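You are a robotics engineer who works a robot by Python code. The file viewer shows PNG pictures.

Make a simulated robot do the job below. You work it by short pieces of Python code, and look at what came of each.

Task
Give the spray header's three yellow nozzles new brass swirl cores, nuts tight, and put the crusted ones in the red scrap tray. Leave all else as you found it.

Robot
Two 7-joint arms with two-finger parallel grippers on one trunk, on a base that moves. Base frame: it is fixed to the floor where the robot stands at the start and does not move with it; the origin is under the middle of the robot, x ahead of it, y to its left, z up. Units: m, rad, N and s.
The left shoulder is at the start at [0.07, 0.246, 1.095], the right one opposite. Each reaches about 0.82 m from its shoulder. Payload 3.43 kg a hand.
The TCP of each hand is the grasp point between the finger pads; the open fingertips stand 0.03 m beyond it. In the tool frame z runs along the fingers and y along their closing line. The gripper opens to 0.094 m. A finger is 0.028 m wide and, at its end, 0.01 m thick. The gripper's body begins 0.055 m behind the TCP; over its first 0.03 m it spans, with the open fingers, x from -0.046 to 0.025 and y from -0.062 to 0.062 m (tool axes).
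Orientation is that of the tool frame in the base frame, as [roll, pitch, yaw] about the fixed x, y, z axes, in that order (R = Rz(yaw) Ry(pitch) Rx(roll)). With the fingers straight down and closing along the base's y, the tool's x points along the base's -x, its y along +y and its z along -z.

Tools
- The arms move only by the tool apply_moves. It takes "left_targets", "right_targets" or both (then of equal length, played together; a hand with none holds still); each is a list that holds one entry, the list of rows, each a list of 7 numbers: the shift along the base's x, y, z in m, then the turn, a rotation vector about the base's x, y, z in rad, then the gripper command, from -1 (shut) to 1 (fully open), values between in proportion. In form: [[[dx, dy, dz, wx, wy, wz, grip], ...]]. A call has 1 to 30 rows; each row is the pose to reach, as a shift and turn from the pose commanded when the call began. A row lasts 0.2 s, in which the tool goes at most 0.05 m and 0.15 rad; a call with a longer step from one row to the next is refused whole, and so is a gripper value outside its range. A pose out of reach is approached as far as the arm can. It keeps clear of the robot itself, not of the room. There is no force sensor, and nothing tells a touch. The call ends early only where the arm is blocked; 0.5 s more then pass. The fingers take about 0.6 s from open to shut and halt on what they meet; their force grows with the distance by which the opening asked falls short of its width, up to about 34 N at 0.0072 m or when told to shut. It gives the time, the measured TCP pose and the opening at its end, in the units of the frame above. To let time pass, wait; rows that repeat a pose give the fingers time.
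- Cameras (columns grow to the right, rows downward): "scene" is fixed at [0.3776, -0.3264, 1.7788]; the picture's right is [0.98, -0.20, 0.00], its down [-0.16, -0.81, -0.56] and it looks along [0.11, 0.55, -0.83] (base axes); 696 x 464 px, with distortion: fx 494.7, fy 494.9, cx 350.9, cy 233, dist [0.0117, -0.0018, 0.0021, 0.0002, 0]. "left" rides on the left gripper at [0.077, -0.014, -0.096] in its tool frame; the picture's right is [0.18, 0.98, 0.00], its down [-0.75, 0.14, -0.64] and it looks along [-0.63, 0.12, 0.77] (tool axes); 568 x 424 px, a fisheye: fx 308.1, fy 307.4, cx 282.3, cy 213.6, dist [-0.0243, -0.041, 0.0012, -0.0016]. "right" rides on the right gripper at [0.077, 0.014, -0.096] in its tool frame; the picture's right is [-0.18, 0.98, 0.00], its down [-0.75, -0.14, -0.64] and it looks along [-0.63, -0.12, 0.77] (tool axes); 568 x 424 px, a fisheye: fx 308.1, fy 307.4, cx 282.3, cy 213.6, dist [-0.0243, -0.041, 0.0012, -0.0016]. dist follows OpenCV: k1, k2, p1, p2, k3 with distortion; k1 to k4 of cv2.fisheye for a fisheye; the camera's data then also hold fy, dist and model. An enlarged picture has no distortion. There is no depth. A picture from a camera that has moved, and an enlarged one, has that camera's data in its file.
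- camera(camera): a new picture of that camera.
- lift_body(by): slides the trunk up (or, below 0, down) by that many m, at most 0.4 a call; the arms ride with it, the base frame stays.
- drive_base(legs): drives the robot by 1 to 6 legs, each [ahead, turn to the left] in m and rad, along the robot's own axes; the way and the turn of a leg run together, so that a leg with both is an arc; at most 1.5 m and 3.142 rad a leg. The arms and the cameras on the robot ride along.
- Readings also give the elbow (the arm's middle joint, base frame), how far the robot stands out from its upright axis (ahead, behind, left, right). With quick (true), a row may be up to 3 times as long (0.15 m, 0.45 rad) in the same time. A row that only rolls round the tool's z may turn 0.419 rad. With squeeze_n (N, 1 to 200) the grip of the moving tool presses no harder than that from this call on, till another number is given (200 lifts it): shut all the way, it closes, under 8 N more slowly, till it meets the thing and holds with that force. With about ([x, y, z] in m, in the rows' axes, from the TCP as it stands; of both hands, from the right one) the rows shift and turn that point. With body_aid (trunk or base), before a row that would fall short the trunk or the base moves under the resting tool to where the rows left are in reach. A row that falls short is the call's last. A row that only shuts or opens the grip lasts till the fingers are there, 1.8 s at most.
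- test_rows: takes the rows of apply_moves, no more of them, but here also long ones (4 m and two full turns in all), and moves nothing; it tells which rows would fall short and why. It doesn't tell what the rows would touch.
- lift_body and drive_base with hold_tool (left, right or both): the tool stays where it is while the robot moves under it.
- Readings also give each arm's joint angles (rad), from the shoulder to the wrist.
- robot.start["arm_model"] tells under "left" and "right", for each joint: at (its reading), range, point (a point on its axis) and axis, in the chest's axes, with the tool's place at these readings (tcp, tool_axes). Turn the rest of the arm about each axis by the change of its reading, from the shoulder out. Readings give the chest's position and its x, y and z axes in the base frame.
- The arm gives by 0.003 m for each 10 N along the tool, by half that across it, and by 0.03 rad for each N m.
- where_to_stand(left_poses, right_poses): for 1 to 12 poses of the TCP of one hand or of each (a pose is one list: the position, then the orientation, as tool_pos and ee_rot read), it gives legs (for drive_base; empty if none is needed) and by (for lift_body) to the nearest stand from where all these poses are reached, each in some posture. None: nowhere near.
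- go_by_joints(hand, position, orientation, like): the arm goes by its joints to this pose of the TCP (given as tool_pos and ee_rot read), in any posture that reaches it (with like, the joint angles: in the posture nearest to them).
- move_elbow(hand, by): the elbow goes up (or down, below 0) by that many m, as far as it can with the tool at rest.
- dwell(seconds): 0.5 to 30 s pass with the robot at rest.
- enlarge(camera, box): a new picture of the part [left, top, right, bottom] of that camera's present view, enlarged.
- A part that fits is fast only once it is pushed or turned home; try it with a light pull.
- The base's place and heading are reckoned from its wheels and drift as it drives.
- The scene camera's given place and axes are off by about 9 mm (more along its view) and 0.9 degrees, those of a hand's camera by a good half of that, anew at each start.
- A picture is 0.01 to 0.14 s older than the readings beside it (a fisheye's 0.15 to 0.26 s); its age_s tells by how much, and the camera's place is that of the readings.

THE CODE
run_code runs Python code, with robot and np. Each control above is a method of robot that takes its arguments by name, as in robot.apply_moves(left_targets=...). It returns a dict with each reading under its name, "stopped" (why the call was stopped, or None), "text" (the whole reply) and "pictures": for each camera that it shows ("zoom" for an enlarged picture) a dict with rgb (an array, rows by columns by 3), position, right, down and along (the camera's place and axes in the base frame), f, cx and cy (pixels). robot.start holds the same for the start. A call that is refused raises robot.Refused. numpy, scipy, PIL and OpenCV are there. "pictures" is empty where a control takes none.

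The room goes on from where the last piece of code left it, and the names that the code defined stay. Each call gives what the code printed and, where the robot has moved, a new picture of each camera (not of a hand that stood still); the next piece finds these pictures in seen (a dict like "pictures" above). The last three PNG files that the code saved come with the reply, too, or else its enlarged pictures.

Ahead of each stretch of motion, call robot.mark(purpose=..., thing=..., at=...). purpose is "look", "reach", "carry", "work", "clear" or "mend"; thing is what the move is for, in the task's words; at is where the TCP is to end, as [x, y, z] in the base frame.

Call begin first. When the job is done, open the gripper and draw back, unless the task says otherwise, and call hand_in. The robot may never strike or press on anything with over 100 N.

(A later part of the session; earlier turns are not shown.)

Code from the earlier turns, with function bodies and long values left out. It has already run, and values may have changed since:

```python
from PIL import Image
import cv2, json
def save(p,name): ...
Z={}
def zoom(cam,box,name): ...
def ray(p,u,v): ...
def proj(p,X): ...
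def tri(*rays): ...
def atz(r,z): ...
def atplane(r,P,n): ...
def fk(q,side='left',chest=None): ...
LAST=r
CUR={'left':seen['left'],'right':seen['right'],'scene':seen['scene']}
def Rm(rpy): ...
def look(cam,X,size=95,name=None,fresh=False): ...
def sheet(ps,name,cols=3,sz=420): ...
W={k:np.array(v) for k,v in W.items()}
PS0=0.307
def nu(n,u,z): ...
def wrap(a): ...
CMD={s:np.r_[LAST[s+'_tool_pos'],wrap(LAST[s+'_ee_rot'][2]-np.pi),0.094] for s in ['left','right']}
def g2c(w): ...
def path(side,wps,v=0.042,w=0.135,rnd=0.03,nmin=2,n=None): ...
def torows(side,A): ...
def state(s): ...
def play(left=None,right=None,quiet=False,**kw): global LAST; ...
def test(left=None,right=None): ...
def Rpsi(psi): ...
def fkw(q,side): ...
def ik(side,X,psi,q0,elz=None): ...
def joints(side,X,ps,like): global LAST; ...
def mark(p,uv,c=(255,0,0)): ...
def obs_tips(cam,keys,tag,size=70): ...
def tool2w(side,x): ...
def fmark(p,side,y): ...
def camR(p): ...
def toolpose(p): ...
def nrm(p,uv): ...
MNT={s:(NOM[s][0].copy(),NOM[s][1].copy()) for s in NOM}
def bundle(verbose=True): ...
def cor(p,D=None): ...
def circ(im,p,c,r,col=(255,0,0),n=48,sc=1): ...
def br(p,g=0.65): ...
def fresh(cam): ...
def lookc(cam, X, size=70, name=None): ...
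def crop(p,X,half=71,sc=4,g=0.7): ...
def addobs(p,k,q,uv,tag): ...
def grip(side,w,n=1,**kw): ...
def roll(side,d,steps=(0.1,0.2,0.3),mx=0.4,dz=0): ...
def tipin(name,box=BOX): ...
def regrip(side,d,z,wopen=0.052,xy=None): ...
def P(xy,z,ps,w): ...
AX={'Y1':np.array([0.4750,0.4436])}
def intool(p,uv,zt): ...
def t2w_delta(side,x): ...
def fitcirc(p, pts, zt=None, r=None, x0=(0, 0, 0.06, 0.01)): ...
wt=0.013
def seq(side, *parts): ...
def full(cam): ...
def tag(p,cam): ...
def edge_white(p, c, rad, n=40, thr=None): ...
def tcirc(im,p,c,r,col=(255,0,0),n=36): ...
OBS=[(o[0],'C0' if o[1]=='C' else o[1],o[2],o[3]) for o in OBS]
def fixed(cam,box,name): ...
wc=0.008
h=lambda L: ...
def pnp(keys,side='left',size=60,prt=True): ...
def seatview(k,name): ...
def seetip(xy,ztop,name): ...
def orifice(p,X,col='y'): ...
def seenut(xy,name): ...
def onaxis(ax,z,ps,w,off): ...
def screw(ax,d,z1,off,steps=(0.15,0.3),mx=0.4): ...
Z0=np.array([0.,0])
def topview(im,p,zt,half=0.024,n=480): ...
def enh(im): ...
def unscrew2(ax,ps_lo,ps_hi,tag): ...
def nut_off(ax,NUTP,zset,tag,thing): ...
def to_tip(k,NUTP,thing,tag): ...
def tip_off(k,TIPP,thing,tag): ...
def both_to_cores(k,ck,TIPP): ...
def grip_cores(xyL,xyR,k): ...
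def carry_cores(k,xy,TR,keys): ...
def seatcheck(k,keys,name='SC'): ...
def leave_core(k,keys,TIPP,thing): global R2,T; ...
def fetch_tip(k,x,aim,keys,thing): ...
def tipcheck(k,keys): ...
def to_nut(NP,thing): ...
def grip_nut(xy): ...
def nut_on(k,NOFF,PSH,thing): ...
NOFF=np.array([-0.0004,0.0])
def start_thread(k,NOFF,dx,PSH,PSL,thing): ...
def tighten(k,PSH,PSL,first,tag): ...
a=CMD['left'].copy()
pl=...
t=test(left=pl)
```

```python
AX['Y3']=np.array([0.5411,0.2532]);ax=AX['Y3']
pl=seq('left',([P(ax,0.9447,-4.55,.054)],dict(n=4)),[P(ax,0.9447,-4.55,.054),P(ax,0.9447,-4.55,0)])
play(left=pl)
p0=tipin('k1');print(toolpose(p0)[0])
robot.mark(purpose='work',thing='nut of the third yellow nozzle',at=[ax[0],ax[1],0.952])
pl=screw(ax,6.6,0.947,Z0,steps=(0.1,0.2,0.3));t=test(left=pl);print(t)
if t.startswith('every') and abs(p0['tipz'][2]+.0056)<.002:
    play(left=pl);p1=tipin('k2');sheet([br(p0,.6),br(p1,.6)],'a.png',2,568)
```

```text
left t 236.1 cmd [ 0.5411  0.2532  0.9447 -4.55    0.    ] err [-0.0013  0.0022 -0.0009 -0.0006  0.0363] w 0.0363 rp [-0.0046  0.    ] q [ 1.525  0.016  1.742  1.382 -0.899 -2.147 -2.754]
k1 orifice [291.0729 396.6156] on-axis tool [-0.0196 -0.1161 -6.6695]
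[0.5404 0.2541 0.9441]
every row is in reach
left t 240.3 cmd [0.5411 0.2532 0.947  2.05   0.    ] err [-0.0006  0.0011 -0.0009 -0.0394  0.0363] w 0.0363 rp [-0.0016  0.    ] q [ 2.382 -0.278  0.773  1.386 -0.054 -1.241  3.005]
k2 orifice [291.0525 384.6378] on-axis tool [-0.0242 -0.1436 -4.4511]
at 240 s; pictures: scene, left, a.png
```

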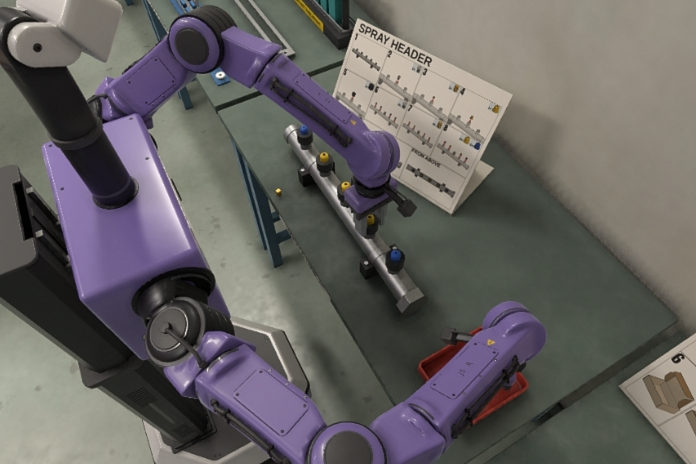

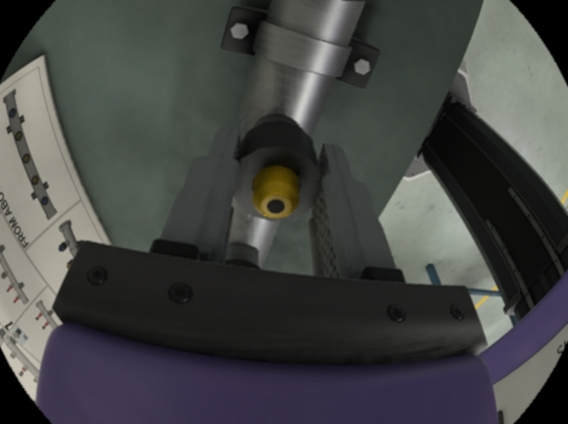

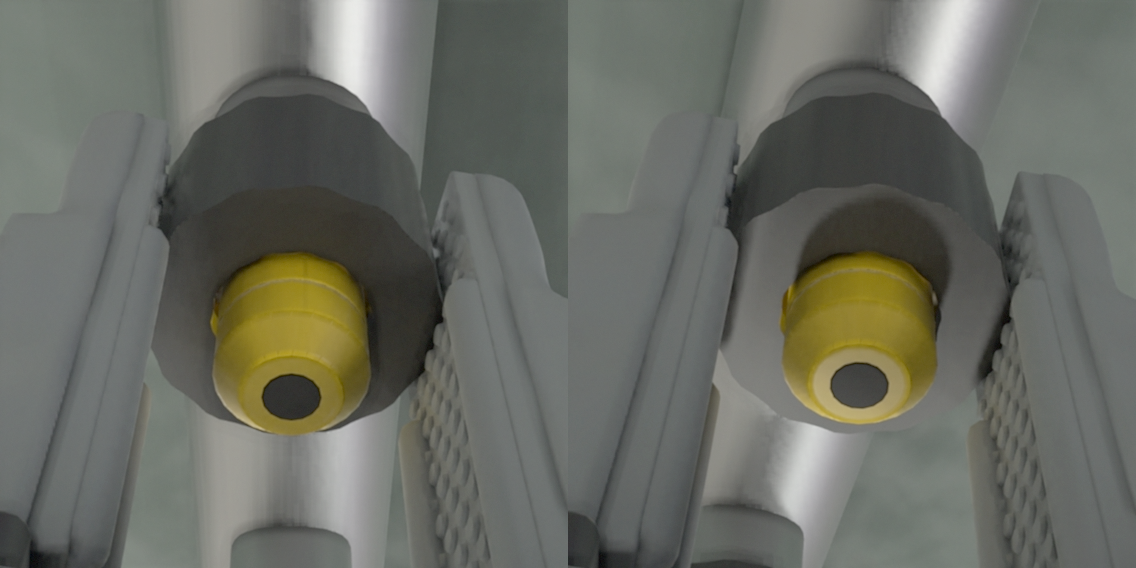

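```python
rise=unscrew2(ax,-4.6,1.9,'k')
```

```text
left t 245.5 cmd [ 0.5411  0.2532  0.9471 -4.6     0.    ] err [-0.0013 -0.0009 -0.0001 -0.0426  0.0367] w 0.0367 rp [-0.0066 -0.003 ] q [ 1.307 -0.049  1.979  1.384 -0.956 -2.477 -2.665]
ka0 orifice [289.896 392.605] on-axis tool [-0.0433 -0.2589 -5.9385]
left t 249.5 cmd [0.5411 0.2532 0.9493 1.9    0.    ] err [-0.0011  0.0003  0.0001 -0.0384  0.0367] w 0.0367 rp [-0.0046  0.    ] q [ 2.354 -0.251  0.806  1.386 -0.106 -1.257  2.894]
kb0 orifice [289.8682 381.1198] on-axis tool [-0.0481 -0.2883 -3.7922]
rise 0.002146359084444188
left t 254.7 cmd [ 0.5411  0.2532  0.9492 -4.6     0.    ] err [-0.0014  0.0004  0.0007 -0.0456  0.0364] w 0.0364 rp [-0.0056  0.    ] q [ 1.312 -0.052  1.983  1.381 -0.942 -2.491 -2.656]
ka1 orifice [290.4832 377.8513] on-axis tool [-0.0376 -0.2244 -3.1675]
left t 258.7 cmd [0.5411 0.2532 0.9538 1.9    0.    ] err [-0.0004  0.0008 -0.0002 -0.0394  0.0358] w 0.0358 rp [-0.0006 -0.002 ] q [ 2.374 -0.257  0.799  1.382 -0.08  -1.267  2.882]
kb1 orifice [296.1835 348.3905] on-axis tool [0.0696 0.3944 2.6935]
rise 0.005860977250786881
at 259 s; pictures: scene, left, a.png
```

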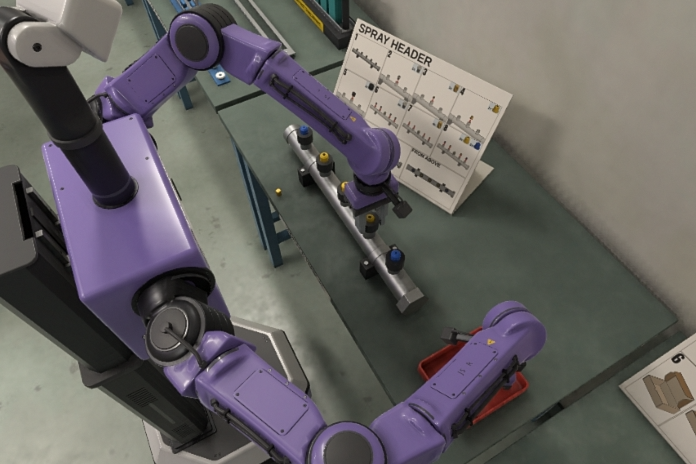

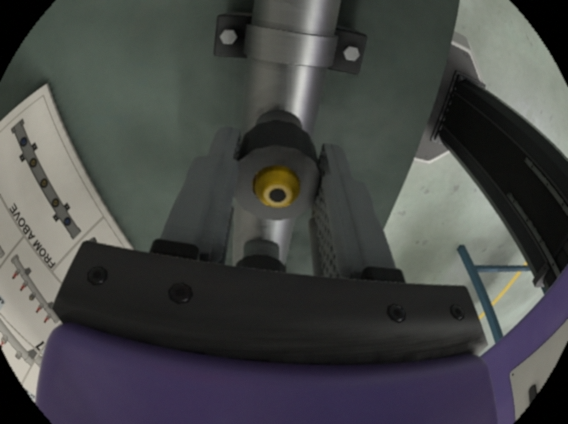

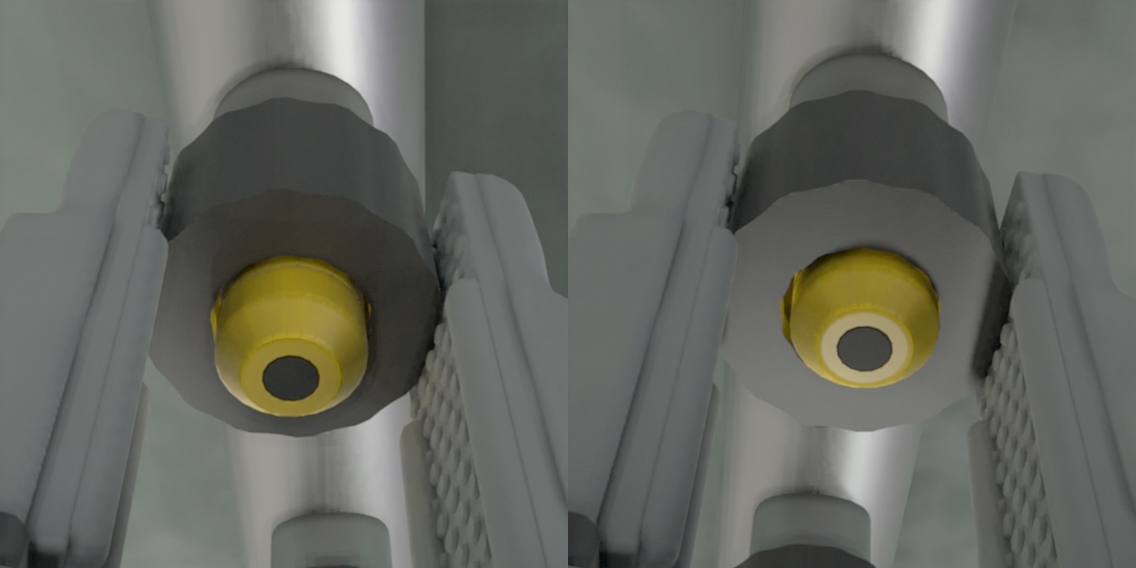

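```python
CMD['left'][3]-=0.040
NUTP=nu(.506,.105,0);TIPP=nu(.504,.18,0)
nut_off(ax,NUTP,0.8538,'k','nut of the third yellow nozzle')
```

```text
left t 260.2 cmd [0.5411 0.2532 0.998  1.86   0.    ] err [-0.0007  0.0017 -0.0005 -0.0044  0.0358] w 0.0358 rp [0.0026 0.    ] q [ 2.428 -0.223  0.843  1.349 -0.028 -1.388  2.913]
left t 263.9 cmd [0.4504 0.2534 0.8538 0.307  0.    ] err [-0.001   0.0008  0.0023 -0.0014  0.0358] w 0.0358 rp [-0.0036 -0.002 ] q [ 2.091 -0.03   1.009  1.782 -0.771 -1.138  1.813]
[0.4507 0.2546 0.8561]
at 264 s; pictures: scene, left, a.png
```

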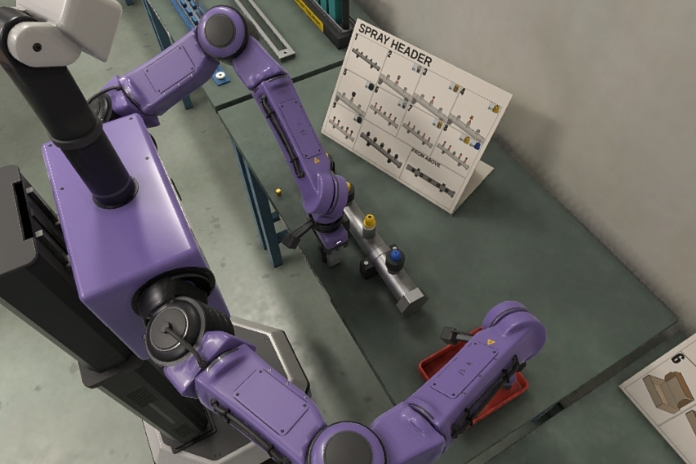

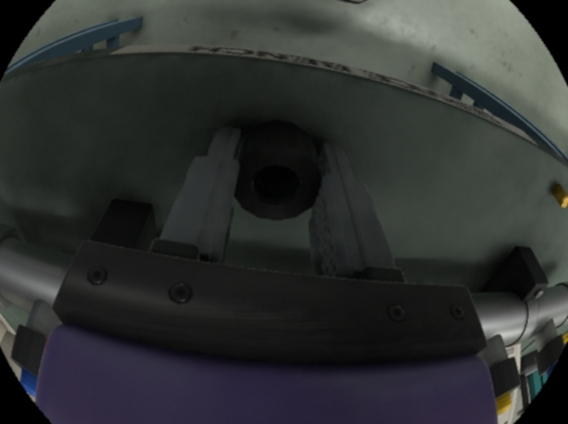

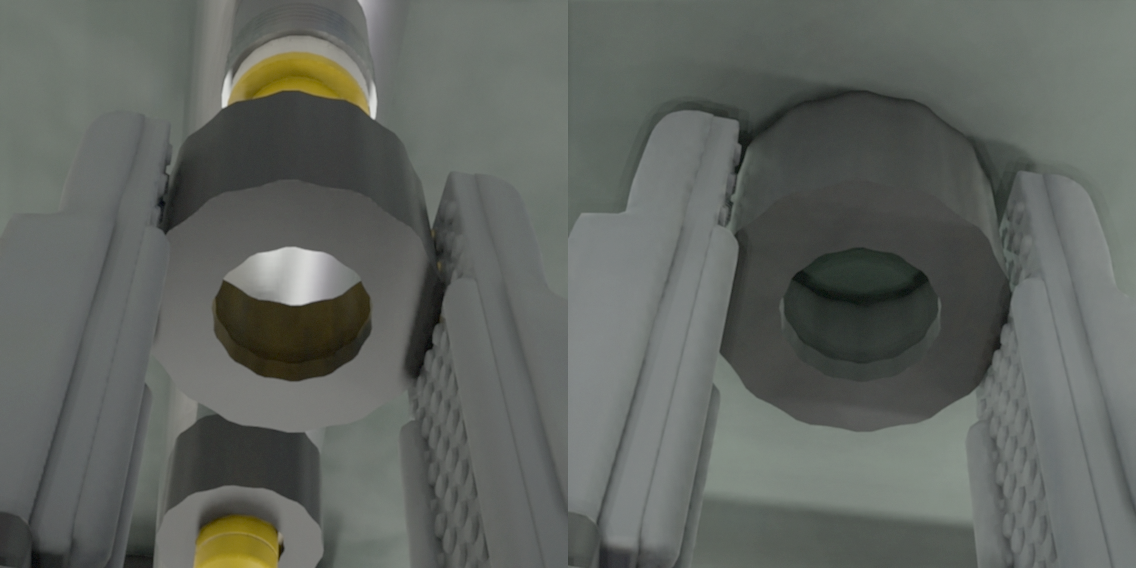

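```python
X,p,uv=to_tip('Y3',NUTP,'tip of the third yellow nozzle','N2Y3')
OBS.append((p,'Y3',uv,'N2'))
W['B4']=2*W['Y3']-W['Y2'];W['Y2n']=W['Y2'].copy();W['Y1n']=W['Y1'].copy()
ims=[]
for k in ['B4','Y2n','Y1n']:
    q=lookc('left',W[k],60,'N2'+k);uv=orifice(cor(q),W[k],'y' if k[0]=='Y' else 'b');print(k,uv,proj(cor(q),W[k]))
    if uv is not None: W[k]=atz(ray(cor(q),*uv),W['Y3'][2]);Z['uv'+k]=uv
    ims.append(mark(q,uv))
sheet(ims,'b.png',3,380);print(X,{k:W[k] for k in ['B4','Y2n','Y1n','Y2','Y1']})
```

```text
left t 266.3 cmd [0.5411 0.2532 0.981  0.307  0.036 ] err [-0.0006  0.0012 -0.0014 -0.0004 -0.0002] w 0.0358 rp [-0.0026 -0.004 ] q [ 2.135 -0.058  1.145  1.363 -0.438 -1.56   1.667]
tip in tool [-0.1499  0.5595 31.3731] world [0.5401 0.2526 0.9501]
B4 [337.8658 292.9128] [330.5976 307.2919]
Y2n [249.789  277.3854] [249.7808 292.0421]
Y1n [228.117  273.4429] [231.7292 282.1489]
[0.5401 0.2526 0.9501] {'B4': array([0.5727, 0.1588, 0.9501]), 'Y2n': array([0.5074, 0.3471, 0.9501]), 'Y1n': array([0.4745, 0.4408, 0.9501]), 'Y2': array([0.5085, 0.3484, 0.95  ]), 'Y1': array([0.4752, 0.4436, 0.9502])}
at 266 s; pictures: scene, left, a.png, b.png
```

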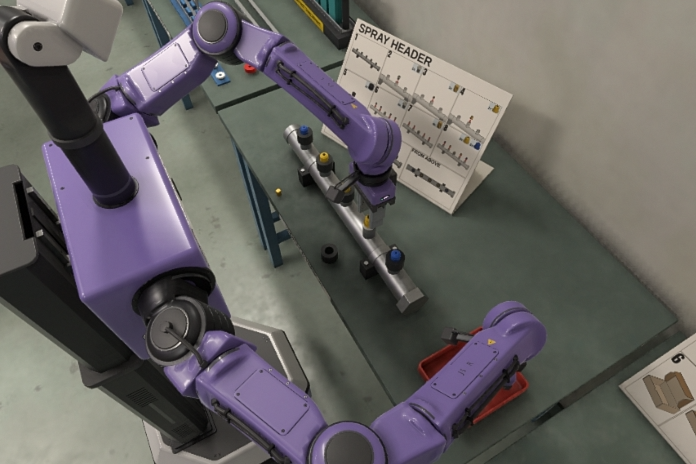

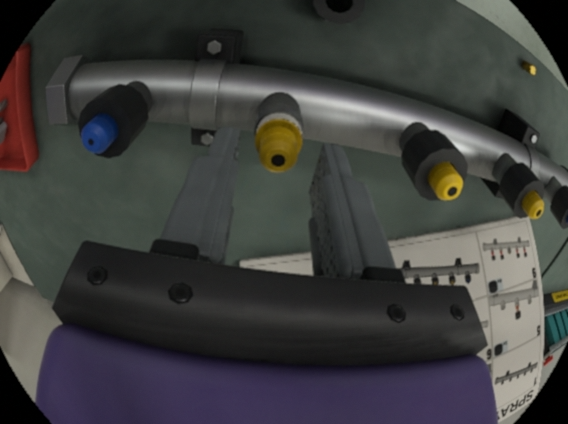

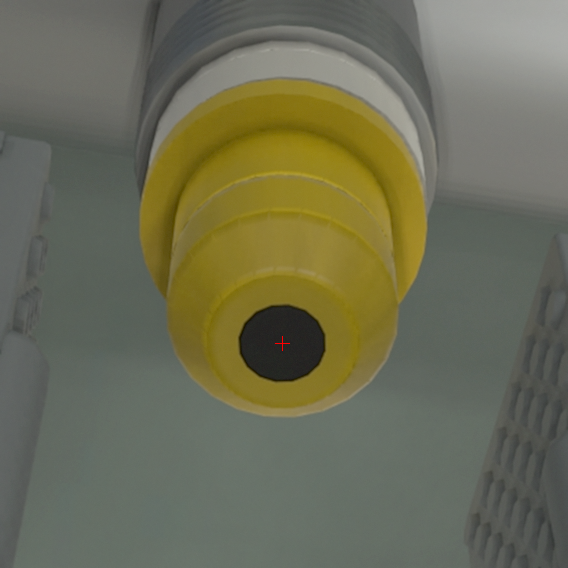

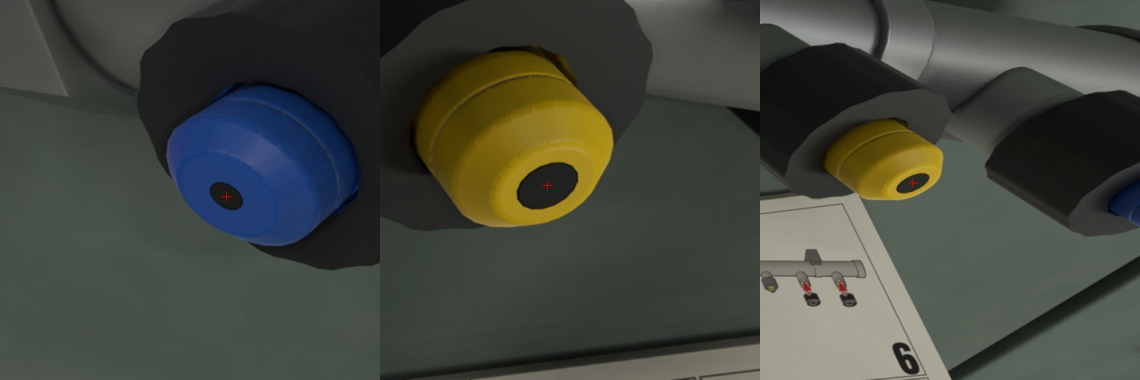

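```python
W['B4']=2*W['Y3']-W['Y2']
T,R2=pnp(['Y3','Y2','Y1','B4'])
def wpt(p,uv,z):
    d=R2@MNT['left'][1]@np.r_[nrm(p,uv),1];o=T+R2@MNT['left'][0];return o+d*(z-o[2])/d[2]
sh=W['Y3']-wpt(p,orifice(cor(p),W['Y3']),W['Y3'][2]);print('shift',sh*1000)
for k in ['B4','Y2n','Y1n']: W[k]=wpt(Z['N2'+k],Z['uv'+k],W['Y3'][2])+sh;print(k,W[k])
K3=['Y2n','B4','Y1n']
xy=AX['Y3']
play(left=seq('left',([P(xy,0.9637,PS0,.034)],dict(n=3)),[P(xy,0.9637,PS0,.034),P(xy,0.9637,PS0,wt)]))
p1=tipin('v1');T,R2=pnp(K3);print('axis in tool',R2.T@(W['Y3']-T)*1000)
if 0.017<LAST['left_gripper_width']<0.0195 and abs(p1['tipz'][2]-.0135)<.003:
    tip_off('Y3',TIPP,'tip of the third yellow nozzle','v')
```

```text
pnp ['Y3', 'Y2', 'Y1', 'B4'] [0.5421 0.2529 0.9806] -cmd [ 0.9834 -0.3151 -0.3727] adj [ 0.704   0.2666  1.2816 -0.2816 -0.1655 -0.0003] cost 5.18
shift [-0.0487  0.1251  0.    ]
B4 [0.5743 0.1585 0.9501]
Y2n [0.5084 0.3487 0.9501]
Y1n [0.4752 0.4434 0.9501]
left t 268.4 cmd [0.5411 0.2532 0.9637 0.307  0.013 ] err [ 0.0006  0.0007  0.0004 -0.0004  0.0049] w 0.0179 rp [-0.0026 -0.004 ] q [ 2.115 -0.066  1.124  1.37  -0.466 -1.52   1.655]
v1 orifice [292.317  297.0956] on-axis tool [-0.0317 -0.1889 13.9789]
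pnp ['Y2n', 'B4', 'Y1n'] [0.543  0.2527 0.963 ] -cmd [ 1.8782 -0.4684 -0.6707] adj [ 0.6518 -0.1857 -1.1869 -0.1501 -0.0789 -0.3562] cost 2.07
axis in tool [ 1.2381  1.0272 12.9086]
left t 269.8 cmd [0.5411 0.2532 1.     0.307  0.013 ] err [-0.0002  0.0008 -0.0004 -0.0004  0.0049] w 0.0179 rp [-0.0026 -0.002 ] q [ 2.175 -0.065  1.143  1.339 -0.38  -1.595  1.655]
vup orifice [292.3763 296.9434] on-axis tool [-0.0305 -0.1816 14.0152]
colour over the seat [79.8976 77.2344 68.8006]
left t 272.1 cmd [0.4258 0.3243 0.855  0.307  0.013 ] err [ 0.0009 -0.0006  0.0006 -0.0004  0.0049] w 0.0179 rp [-0.0026 -0.002 ] q [ 2.115  0.211  0.962  2.004 -0.899 -1.122  1.813]
vdn orifice [292.463  296.8599] on-axis tool [-0.0287 -0.1706 14.0353]
[0.4269 0.3226 0.8557]
at 272 s; pictures: scene, left, a.png
```

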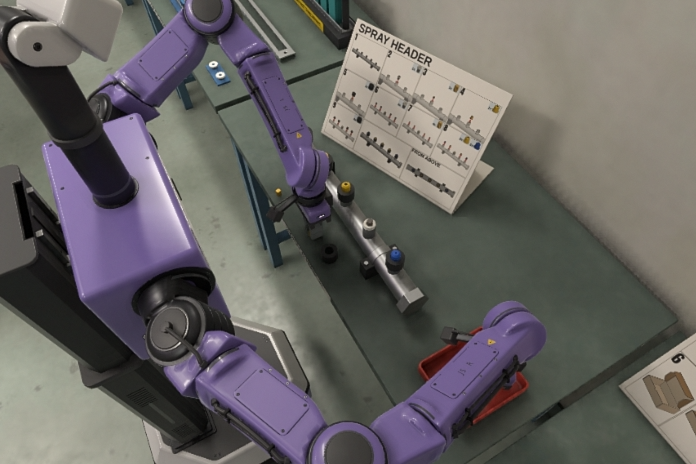

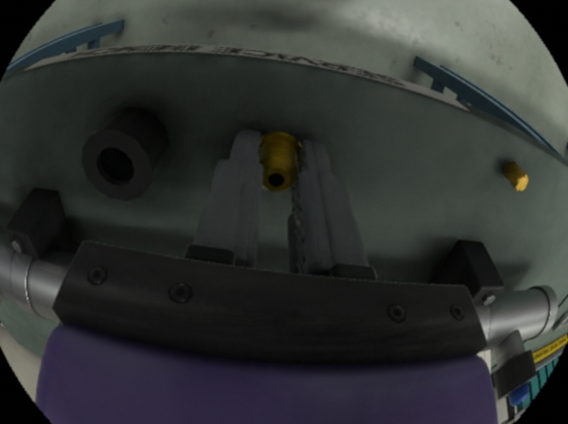

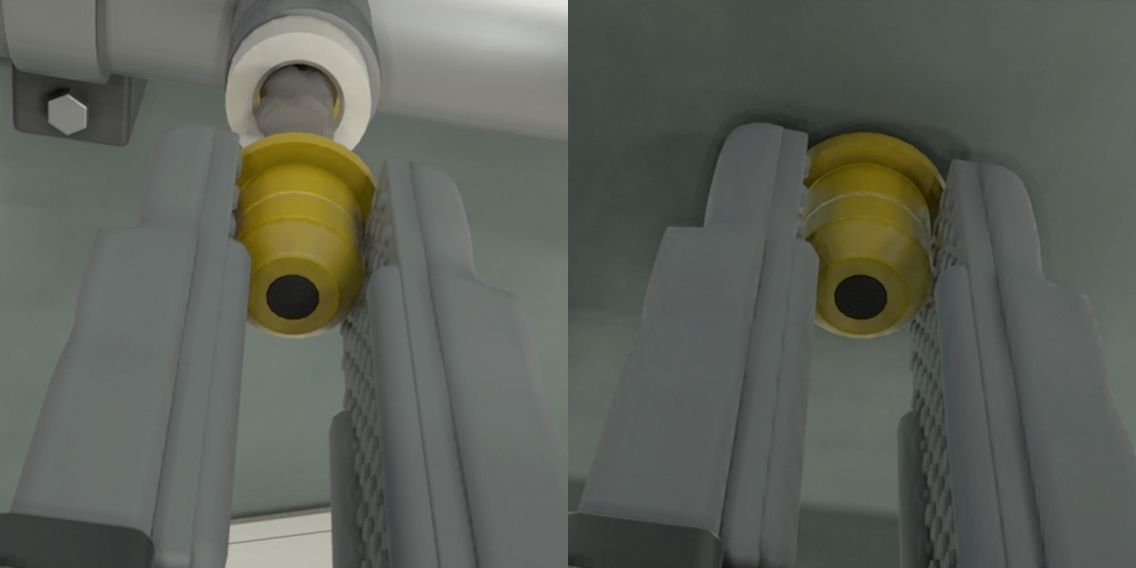

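```python
both_to_cores('Y3','A',TIPP)
```

```text
11 14 every row is in reach
left t 275.3 cmd [0.3579 0.4531 0.879  0.307  0.032 ] err [ 0.0002 -0.0005 -0.0005 -0.0004  0.0001] w 0.0321 rp [-0.0026 -0.002 ] q [ 2.327  0.738  0.757  2.374 -1.    -1.216  1.681]
right t 275.3 cmd [ 0.5414  0.2534  0.986  -0.303   0.032 ] err [-0.     -0.0001 -0.0006  0.0064 -0.0003] w 0.0317 rp [ 0.0016 -0.001 ] q [ 1.995  0.63   1.333  1.852  1.337  1.812 -1.939]
[281.8205 343.9383]
[0.3584 0.4521 0.8786] [0.5411 0.252  0.9862]
at 275 s; pictures: scene, right, left, a.png
```

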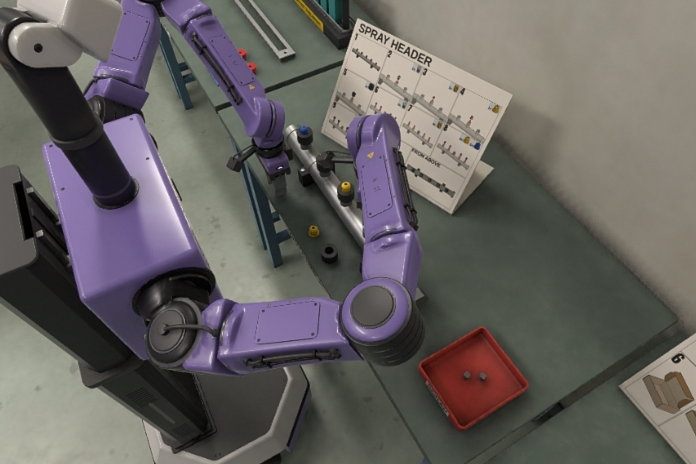

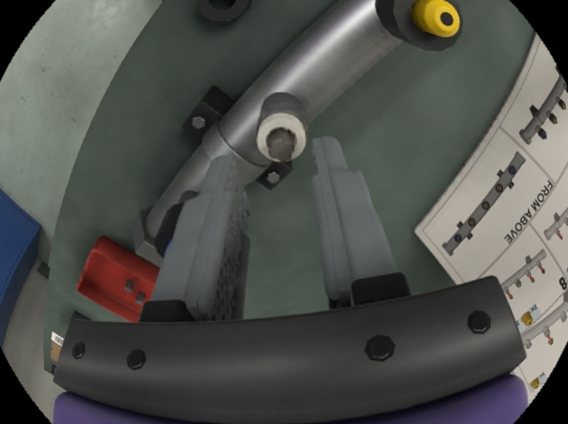

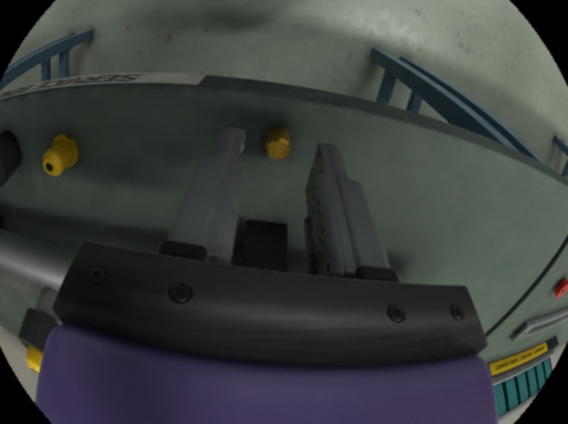

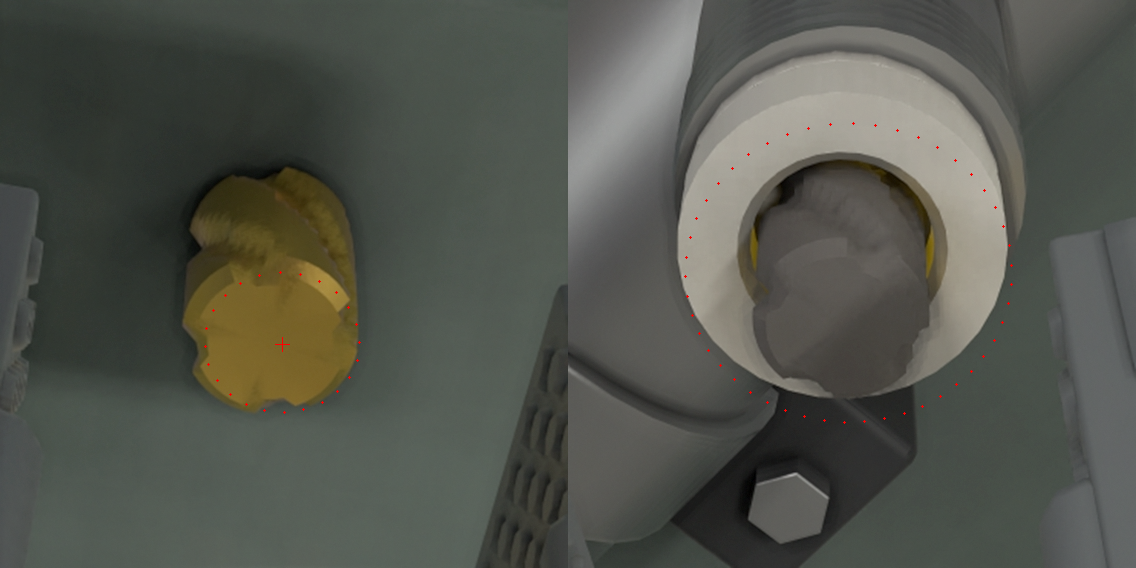

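```python
pc,po=Z['PC'],Z['PO']
x=intool(pc,(269,342),0.8788-0.837);print('core',x*1000)
pts=[(678-568,245),(1007-568,245),(842-568,92),(842-568,398),(724-568,141),(962-568,141),(726-568,353),(960-568,353)]
a=fitcirc(po,pts,zt=0.9862-0.9285)[0];print(a*1000,fitcirc(po,pts,r=.0124)[0]*1000)
assert np.linalg.norm(x[:2])<.003 and np.linalg.norm(a[:2])<.004
xyR=CMD['right'][:2]+t2w_delta('right',a[:2]*0.65);xyL=CMD['left'][:2]+t2w_delta('left',x[:2]*0.4)
grip_cores(xyL,xyR,'Y3')
```

```text
core [-0.0096  0.1251 41.8   ]
[ 2.3863  1.5488 57.7    12.3839] [ 2.2985  1.531  57.8822 12.4   ]
left t 277.7 cmd [0.3578 0.4532 0.858  0.307  0.008 ] err [-0.0013  0.0007  0.     -0.0004  0.0035] w 0.0115 rp [-0.0026 -0.004 ] q [ 2.264  0.728  0.742  2.367 -1.086 -1.182  1.703]
right t 277.7 cmd [ 0.5403  0.2548  0.9602 -0.303   0.008 ] err [-0.0007 -0.0013 -0.0012  0.0064  0.0038] w 0.0118 rp [ 0.0016 -0.001 ] q [ 1.948  0.63   1.314  1.871  1.312  1.754 -1.897]
L z [0.3571 0.4525 0.8577]
right t 279.3 cmd [ 0.5403  0.2548  0.995  -0.303   0.008 ] err [-0.0003 -0.0003  0.      0.0064  0.0038] w 0.0118 rp [ 0.0016 -0.001 ] q [ 2.014  0.623  1.335  1.841  1.351  1.822 -1.948]
at 279 s; pictures: scene, right, left, a.png
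```

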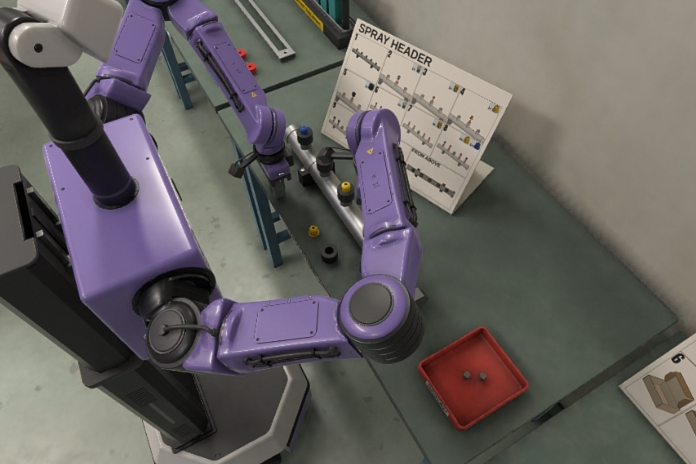

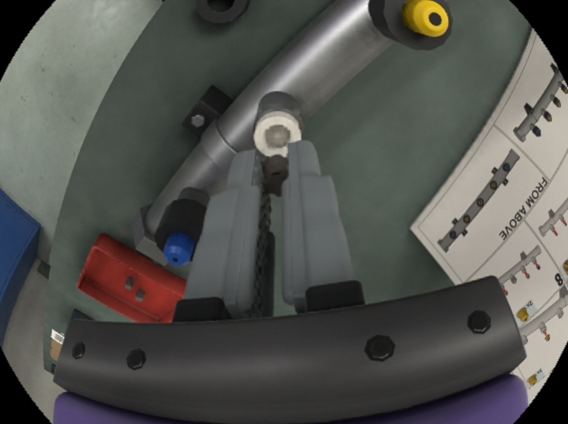

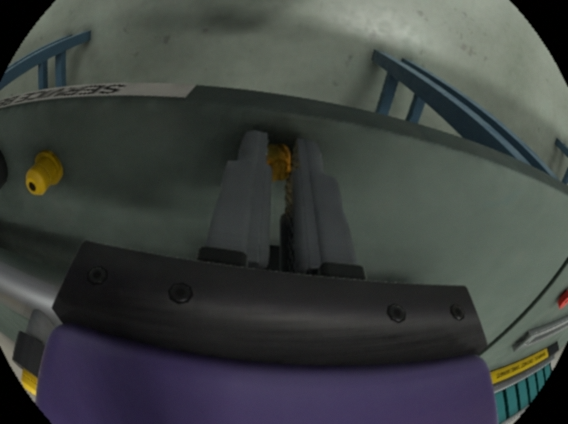

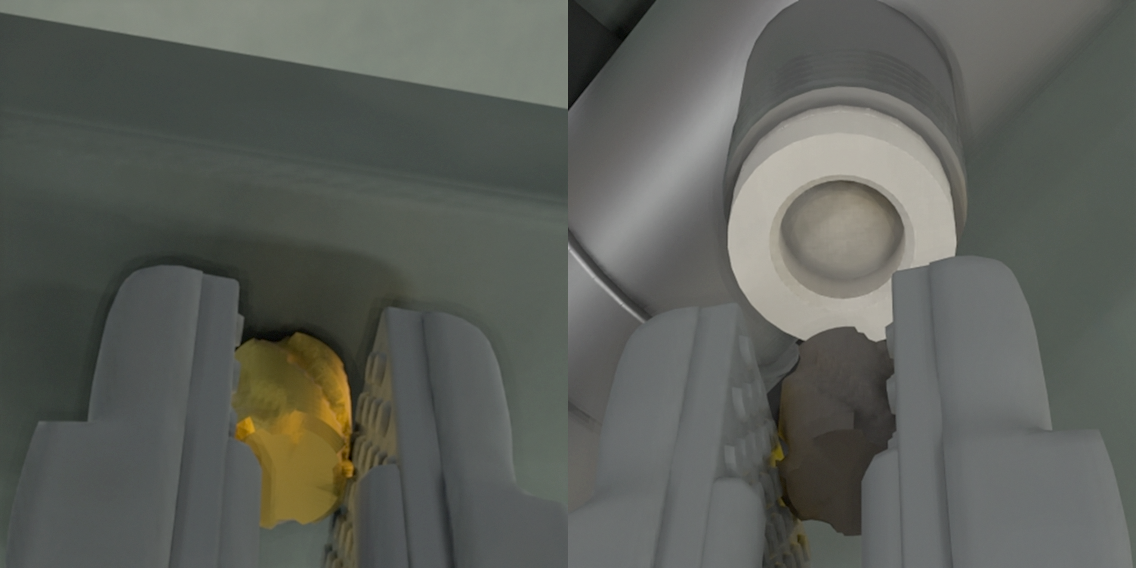

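```python
c=carry_cores('Y3',np.array([0.5393,0.2542]),np.array([0.637,-0.056]),K3)
```

```text
16 16 every row is in reach
left t 282.8 cmd [0.5393 0.2542 0.97   0.307  0.008 ] err [ 0.0006  0.0005  0.0013 -0.0014  0.0035] w 0.0115 rp [-0.0006 -0.002 ] q [ 2.175 -0.082  1.082  1.377 -0.403 -1.492  1.616]
right t 282.8 cmd [ 0.637  -0.056   0.8625 -0.303   0.028 ] err [ 0.001  -0.0015 -0.0019  0.0064 -0.0003] w 0.0277 rp [ 0.0016 -0.003 ] q [ 2.084  1.384  0.885  1.836  1.121  1.642 -2.618]
pnp ['Y2n', 'B4', 'Y1n'] [0.5411 0.2534 0.9712] -cmd [ 1.7803 -0.8002  1.2496] adj [ 0.4707 -0.2553  0.3114  0.3351  0.0934 -0.1501] cost 0.6
seat in tool [-0.3814 -0.197  43.1221]
at 283 s; pictures: scene, right, left, a.png
```

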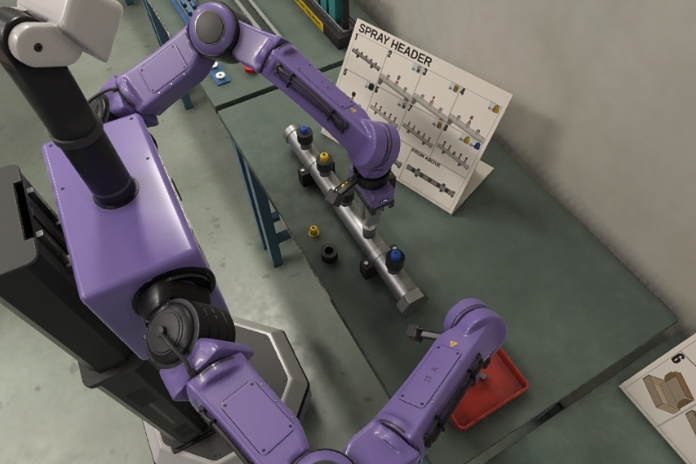

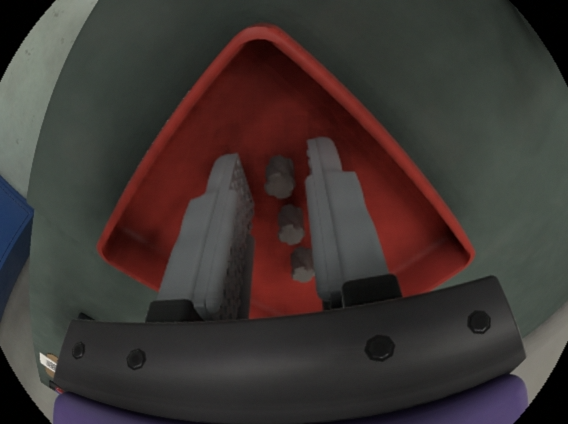

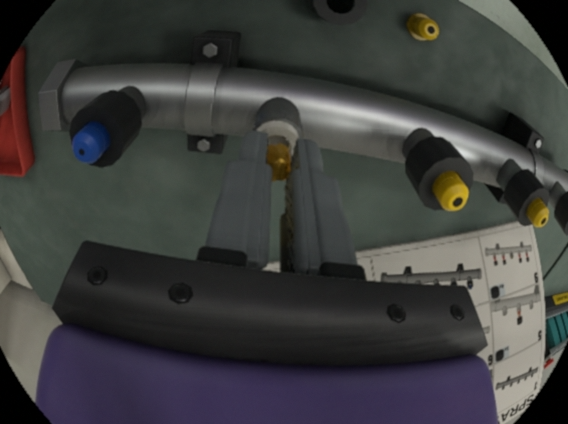

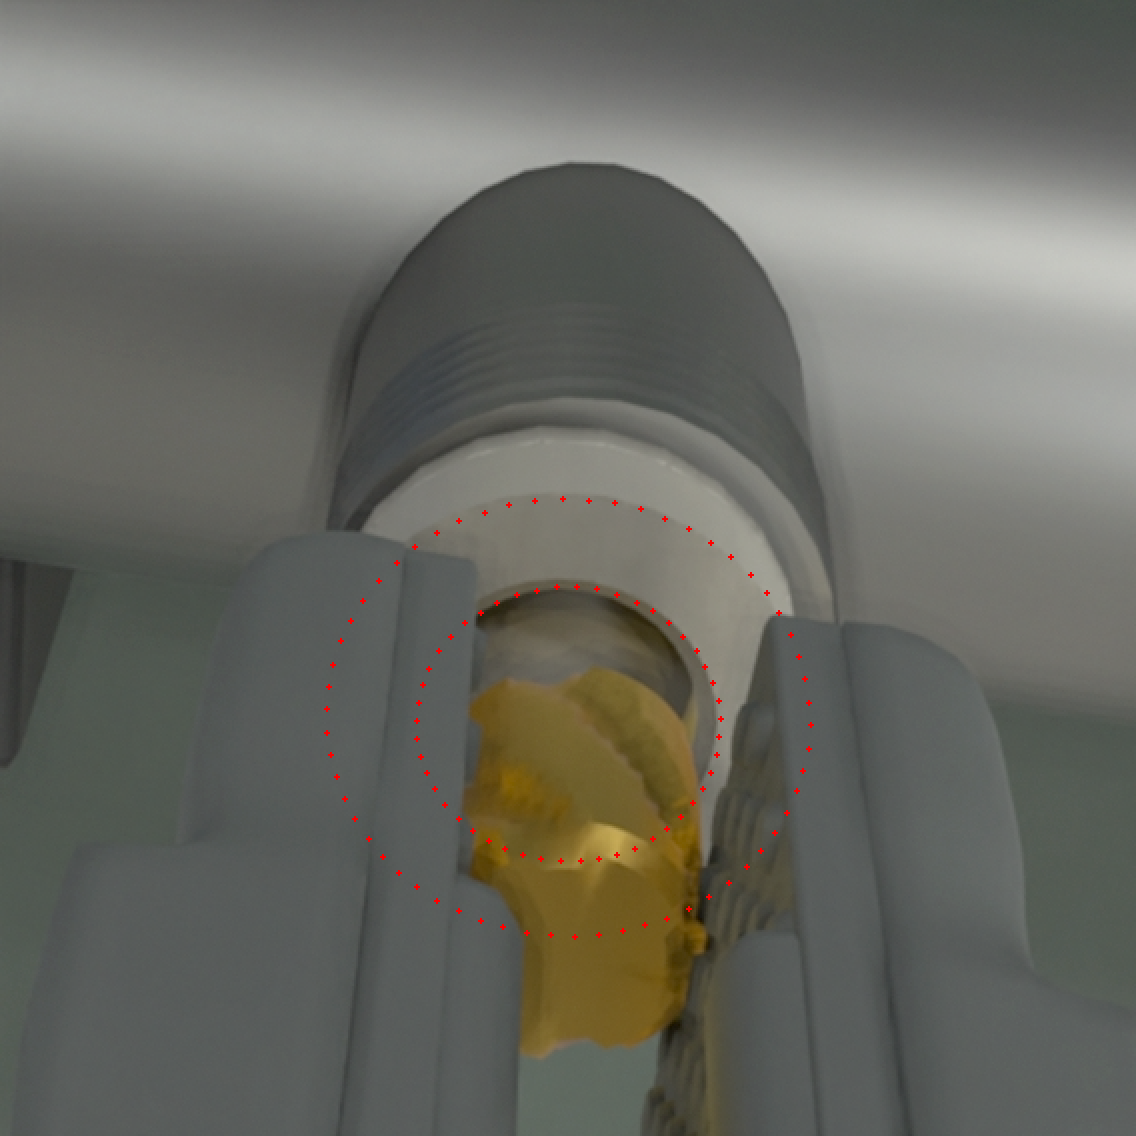

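```python
xy=CMD['left'][:2].copy()
robot.mark(purpose='work',thing='new brass swirl core into the third yellow nozzle',at=[xy[0],xy[1],0.959])
play(left=[P(xy,z,PS0,wc) for z in (0.9678,0.9657,0.9635,0.9613,0.9592,0.9572)])
c=seatcheck('Y3',K3)
```

```text
left t 284.3 cmd [0.5393 0.2542 0.9572 0.307  0.008 ] err [0.0002 0.0005 0.0038 0.0006 0.0035] w 0.0115 rp [0.0026 0.    ] q [ 2.161 -0.084  1.068  1.384 -0.422 -1.461  1.607]
pnp ['Y2n', 'B4', 'Y1n'] [0.5414 0.2541 0.9597] -cmd [ 2.0835 -0.0936  2.4583] adj [ 0.6459 -0.0216 -0.4711  1.2263  0.4094 -1.0973] cost 2.37
seat in tool [ 0.1665 -0.7163 31.532 ]
at 284 s; pictures: scene, left, a.png
```

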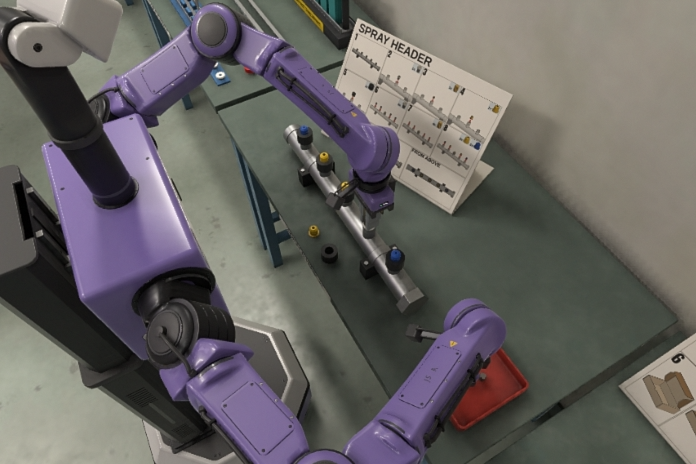

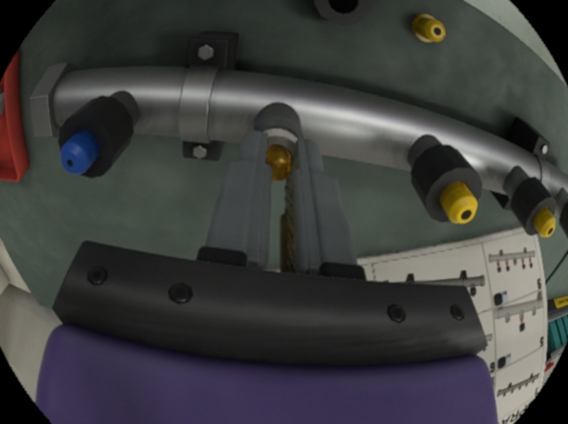

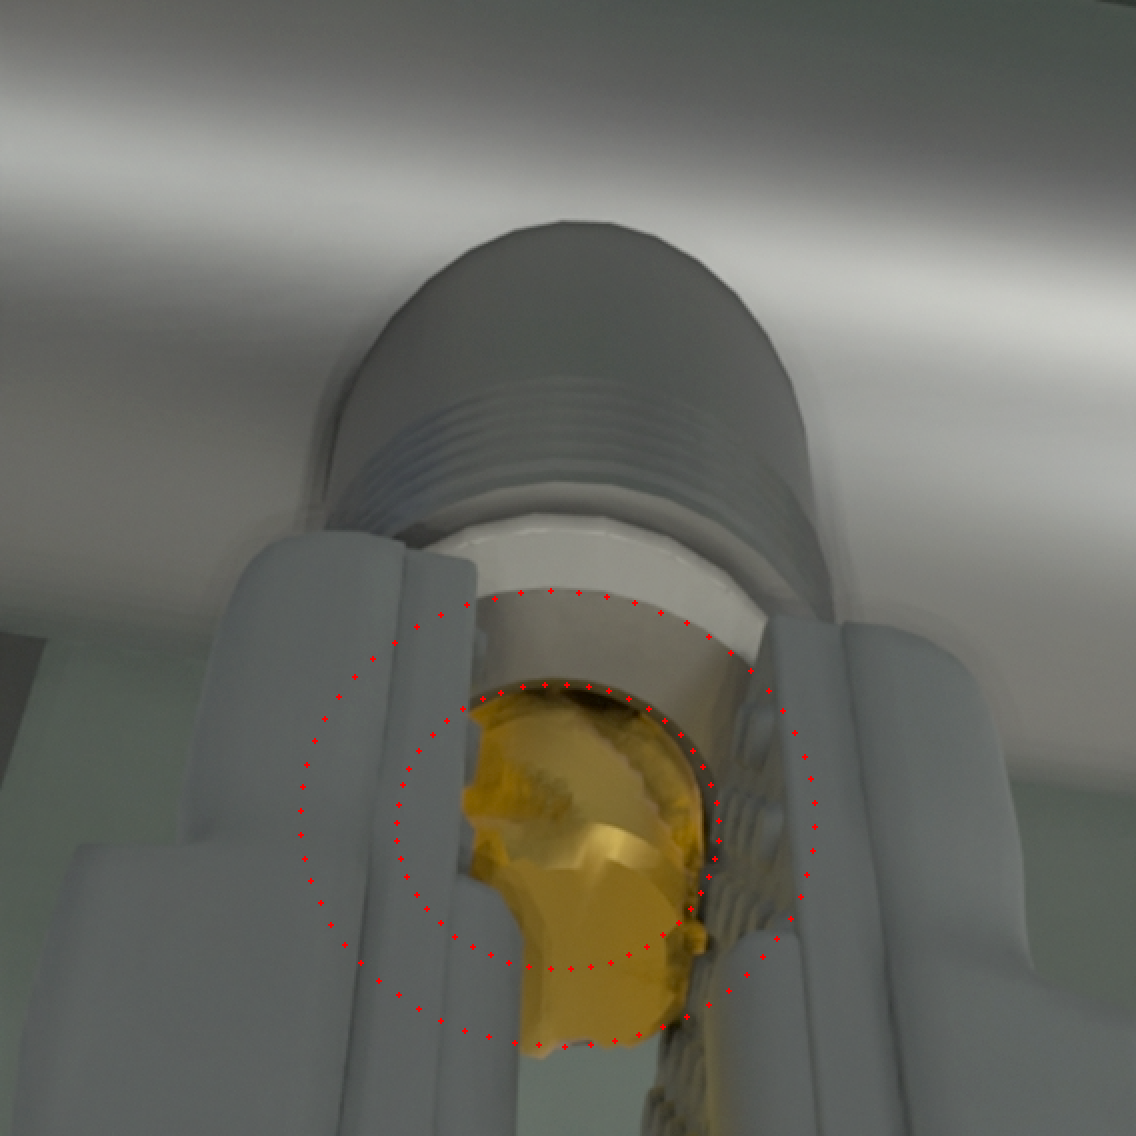

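```python
x=leave_core('Y3',K3,TIPP,'tip of the third yellow nozzle');print(TIPP)
```

```text
left t 286.4 cmd [0.5393 0.2542 0.99   0.307  0.034 ] err [-0.0007  0.0006  0.0002  0.0006  0.0009] w 0.0349 rp [0.0006 0.002 ] q [ 2.217 -0.077  1.086  1.374 -0.354 -1.52   1.611]
pnp ['Y2n', 'B4', 'Y1n'] [0.5394 0.2543 0.9893] -cmd [ 0.0711  0.1391 -0.6626] adj [ 0.9065  0.9562 -0.5961  0.6597  0.0895 -0.9952] cost 2.9
seat [-1.6232 -1.5872 61.2114]
left t 288.5 cmd [0.4258 0.3243 0.88   0.307  0.036 ] err [ 0.0025  0.0009 -0.0006 -0.0004  0.0002] w 0.0362 rp [-0.0026 -0.003 ] q [ 2.232  0.188  0.935  2.012 -0.77  -1.093  1.733]
tip in tool [ 1.1838 -0.3526 37.8156] world [0.4265 0.3234 0.8423]
[0.4258 0.3243 0.    ]
at 289 s; pictures: scene, left, b.png, a.png
```

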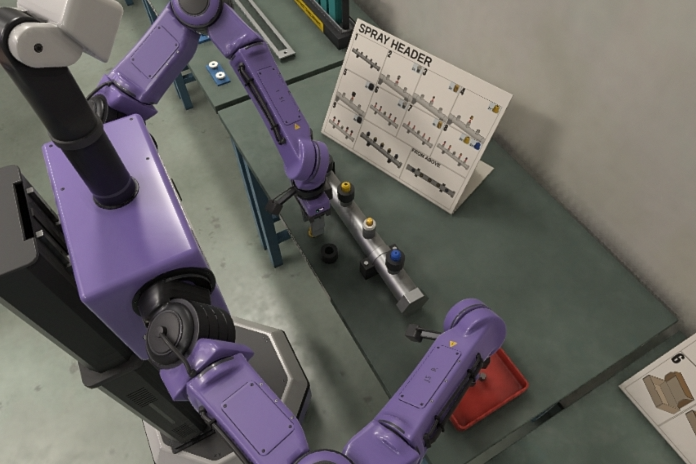

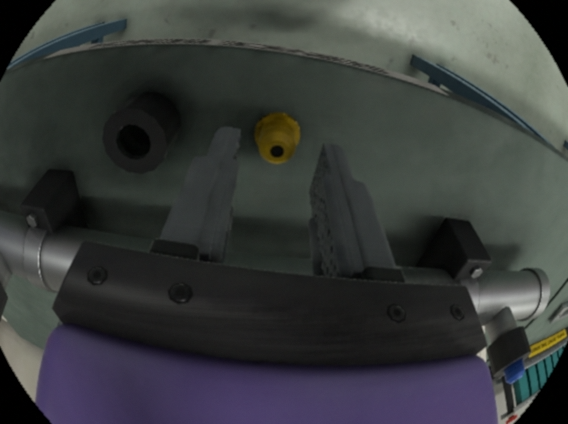

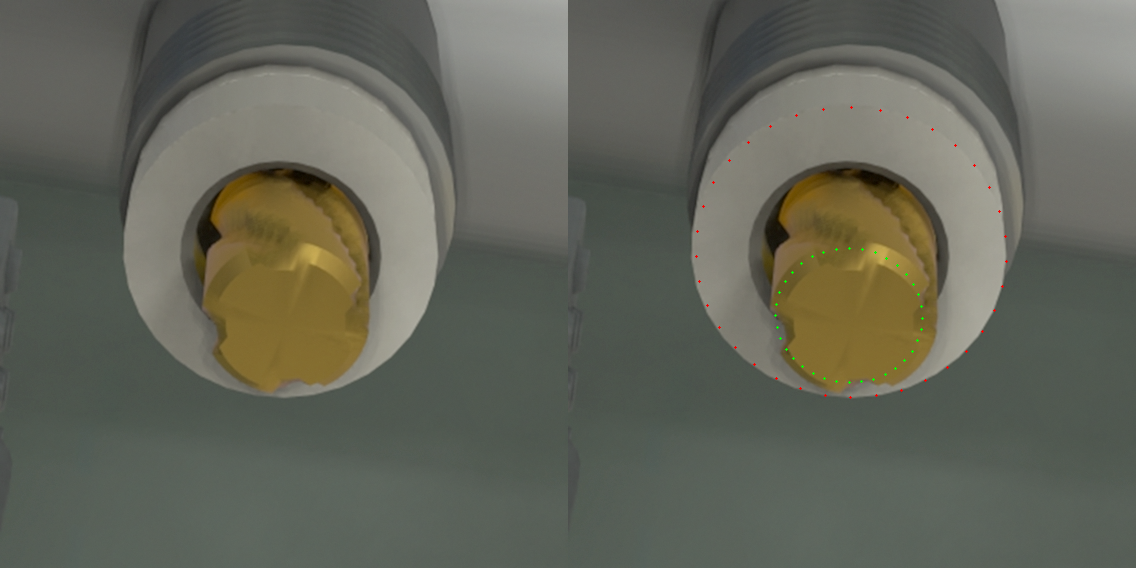

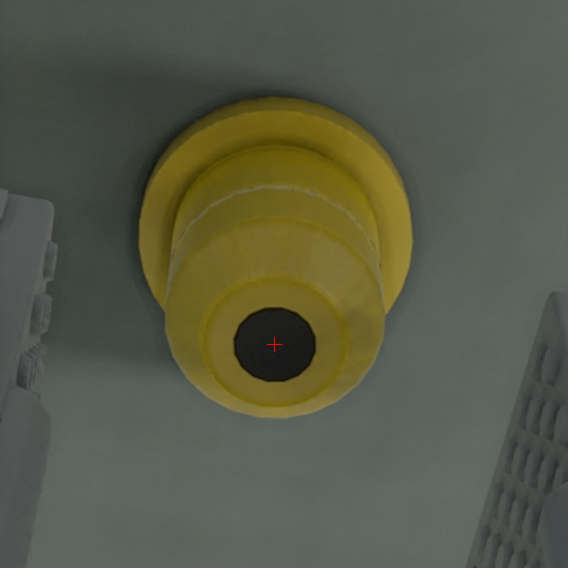

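```python
fresh('scene');Sc=CUR['scene']
acc=[]
for i in range(4):
    ps=robot.enlarge(camera='scene',box=[345,208,395,241])['pictures']['zoom'];acc.append(ps['rgb'].astype(float))
ps['rgb']=np.mean(acc,0).astype(np.uint8);print(ps['f'],ps['rgb'].shape);save(dict(rgb=br(ps,.8)),'a.png');Z['SY3']=ps
p=Z['SV'];Image.fromarray(cv2.resize(br(p,.75)[120:420,130:430],None,fx=3,fy=3,interpolation=cv2.INTER_CUBIC)).save('b.png')
p=Z['L9'];Image.fromarray(cv2.resize(br(p,.75)[120:420,130:430],None,fx=3,fy=3,interpolation=cv2.INTER_CUBIC)).save('c.png')
```

```text
6886.2 (460, 696, 3)
at 289 s; pictures: a.png, b.png, c.png
```

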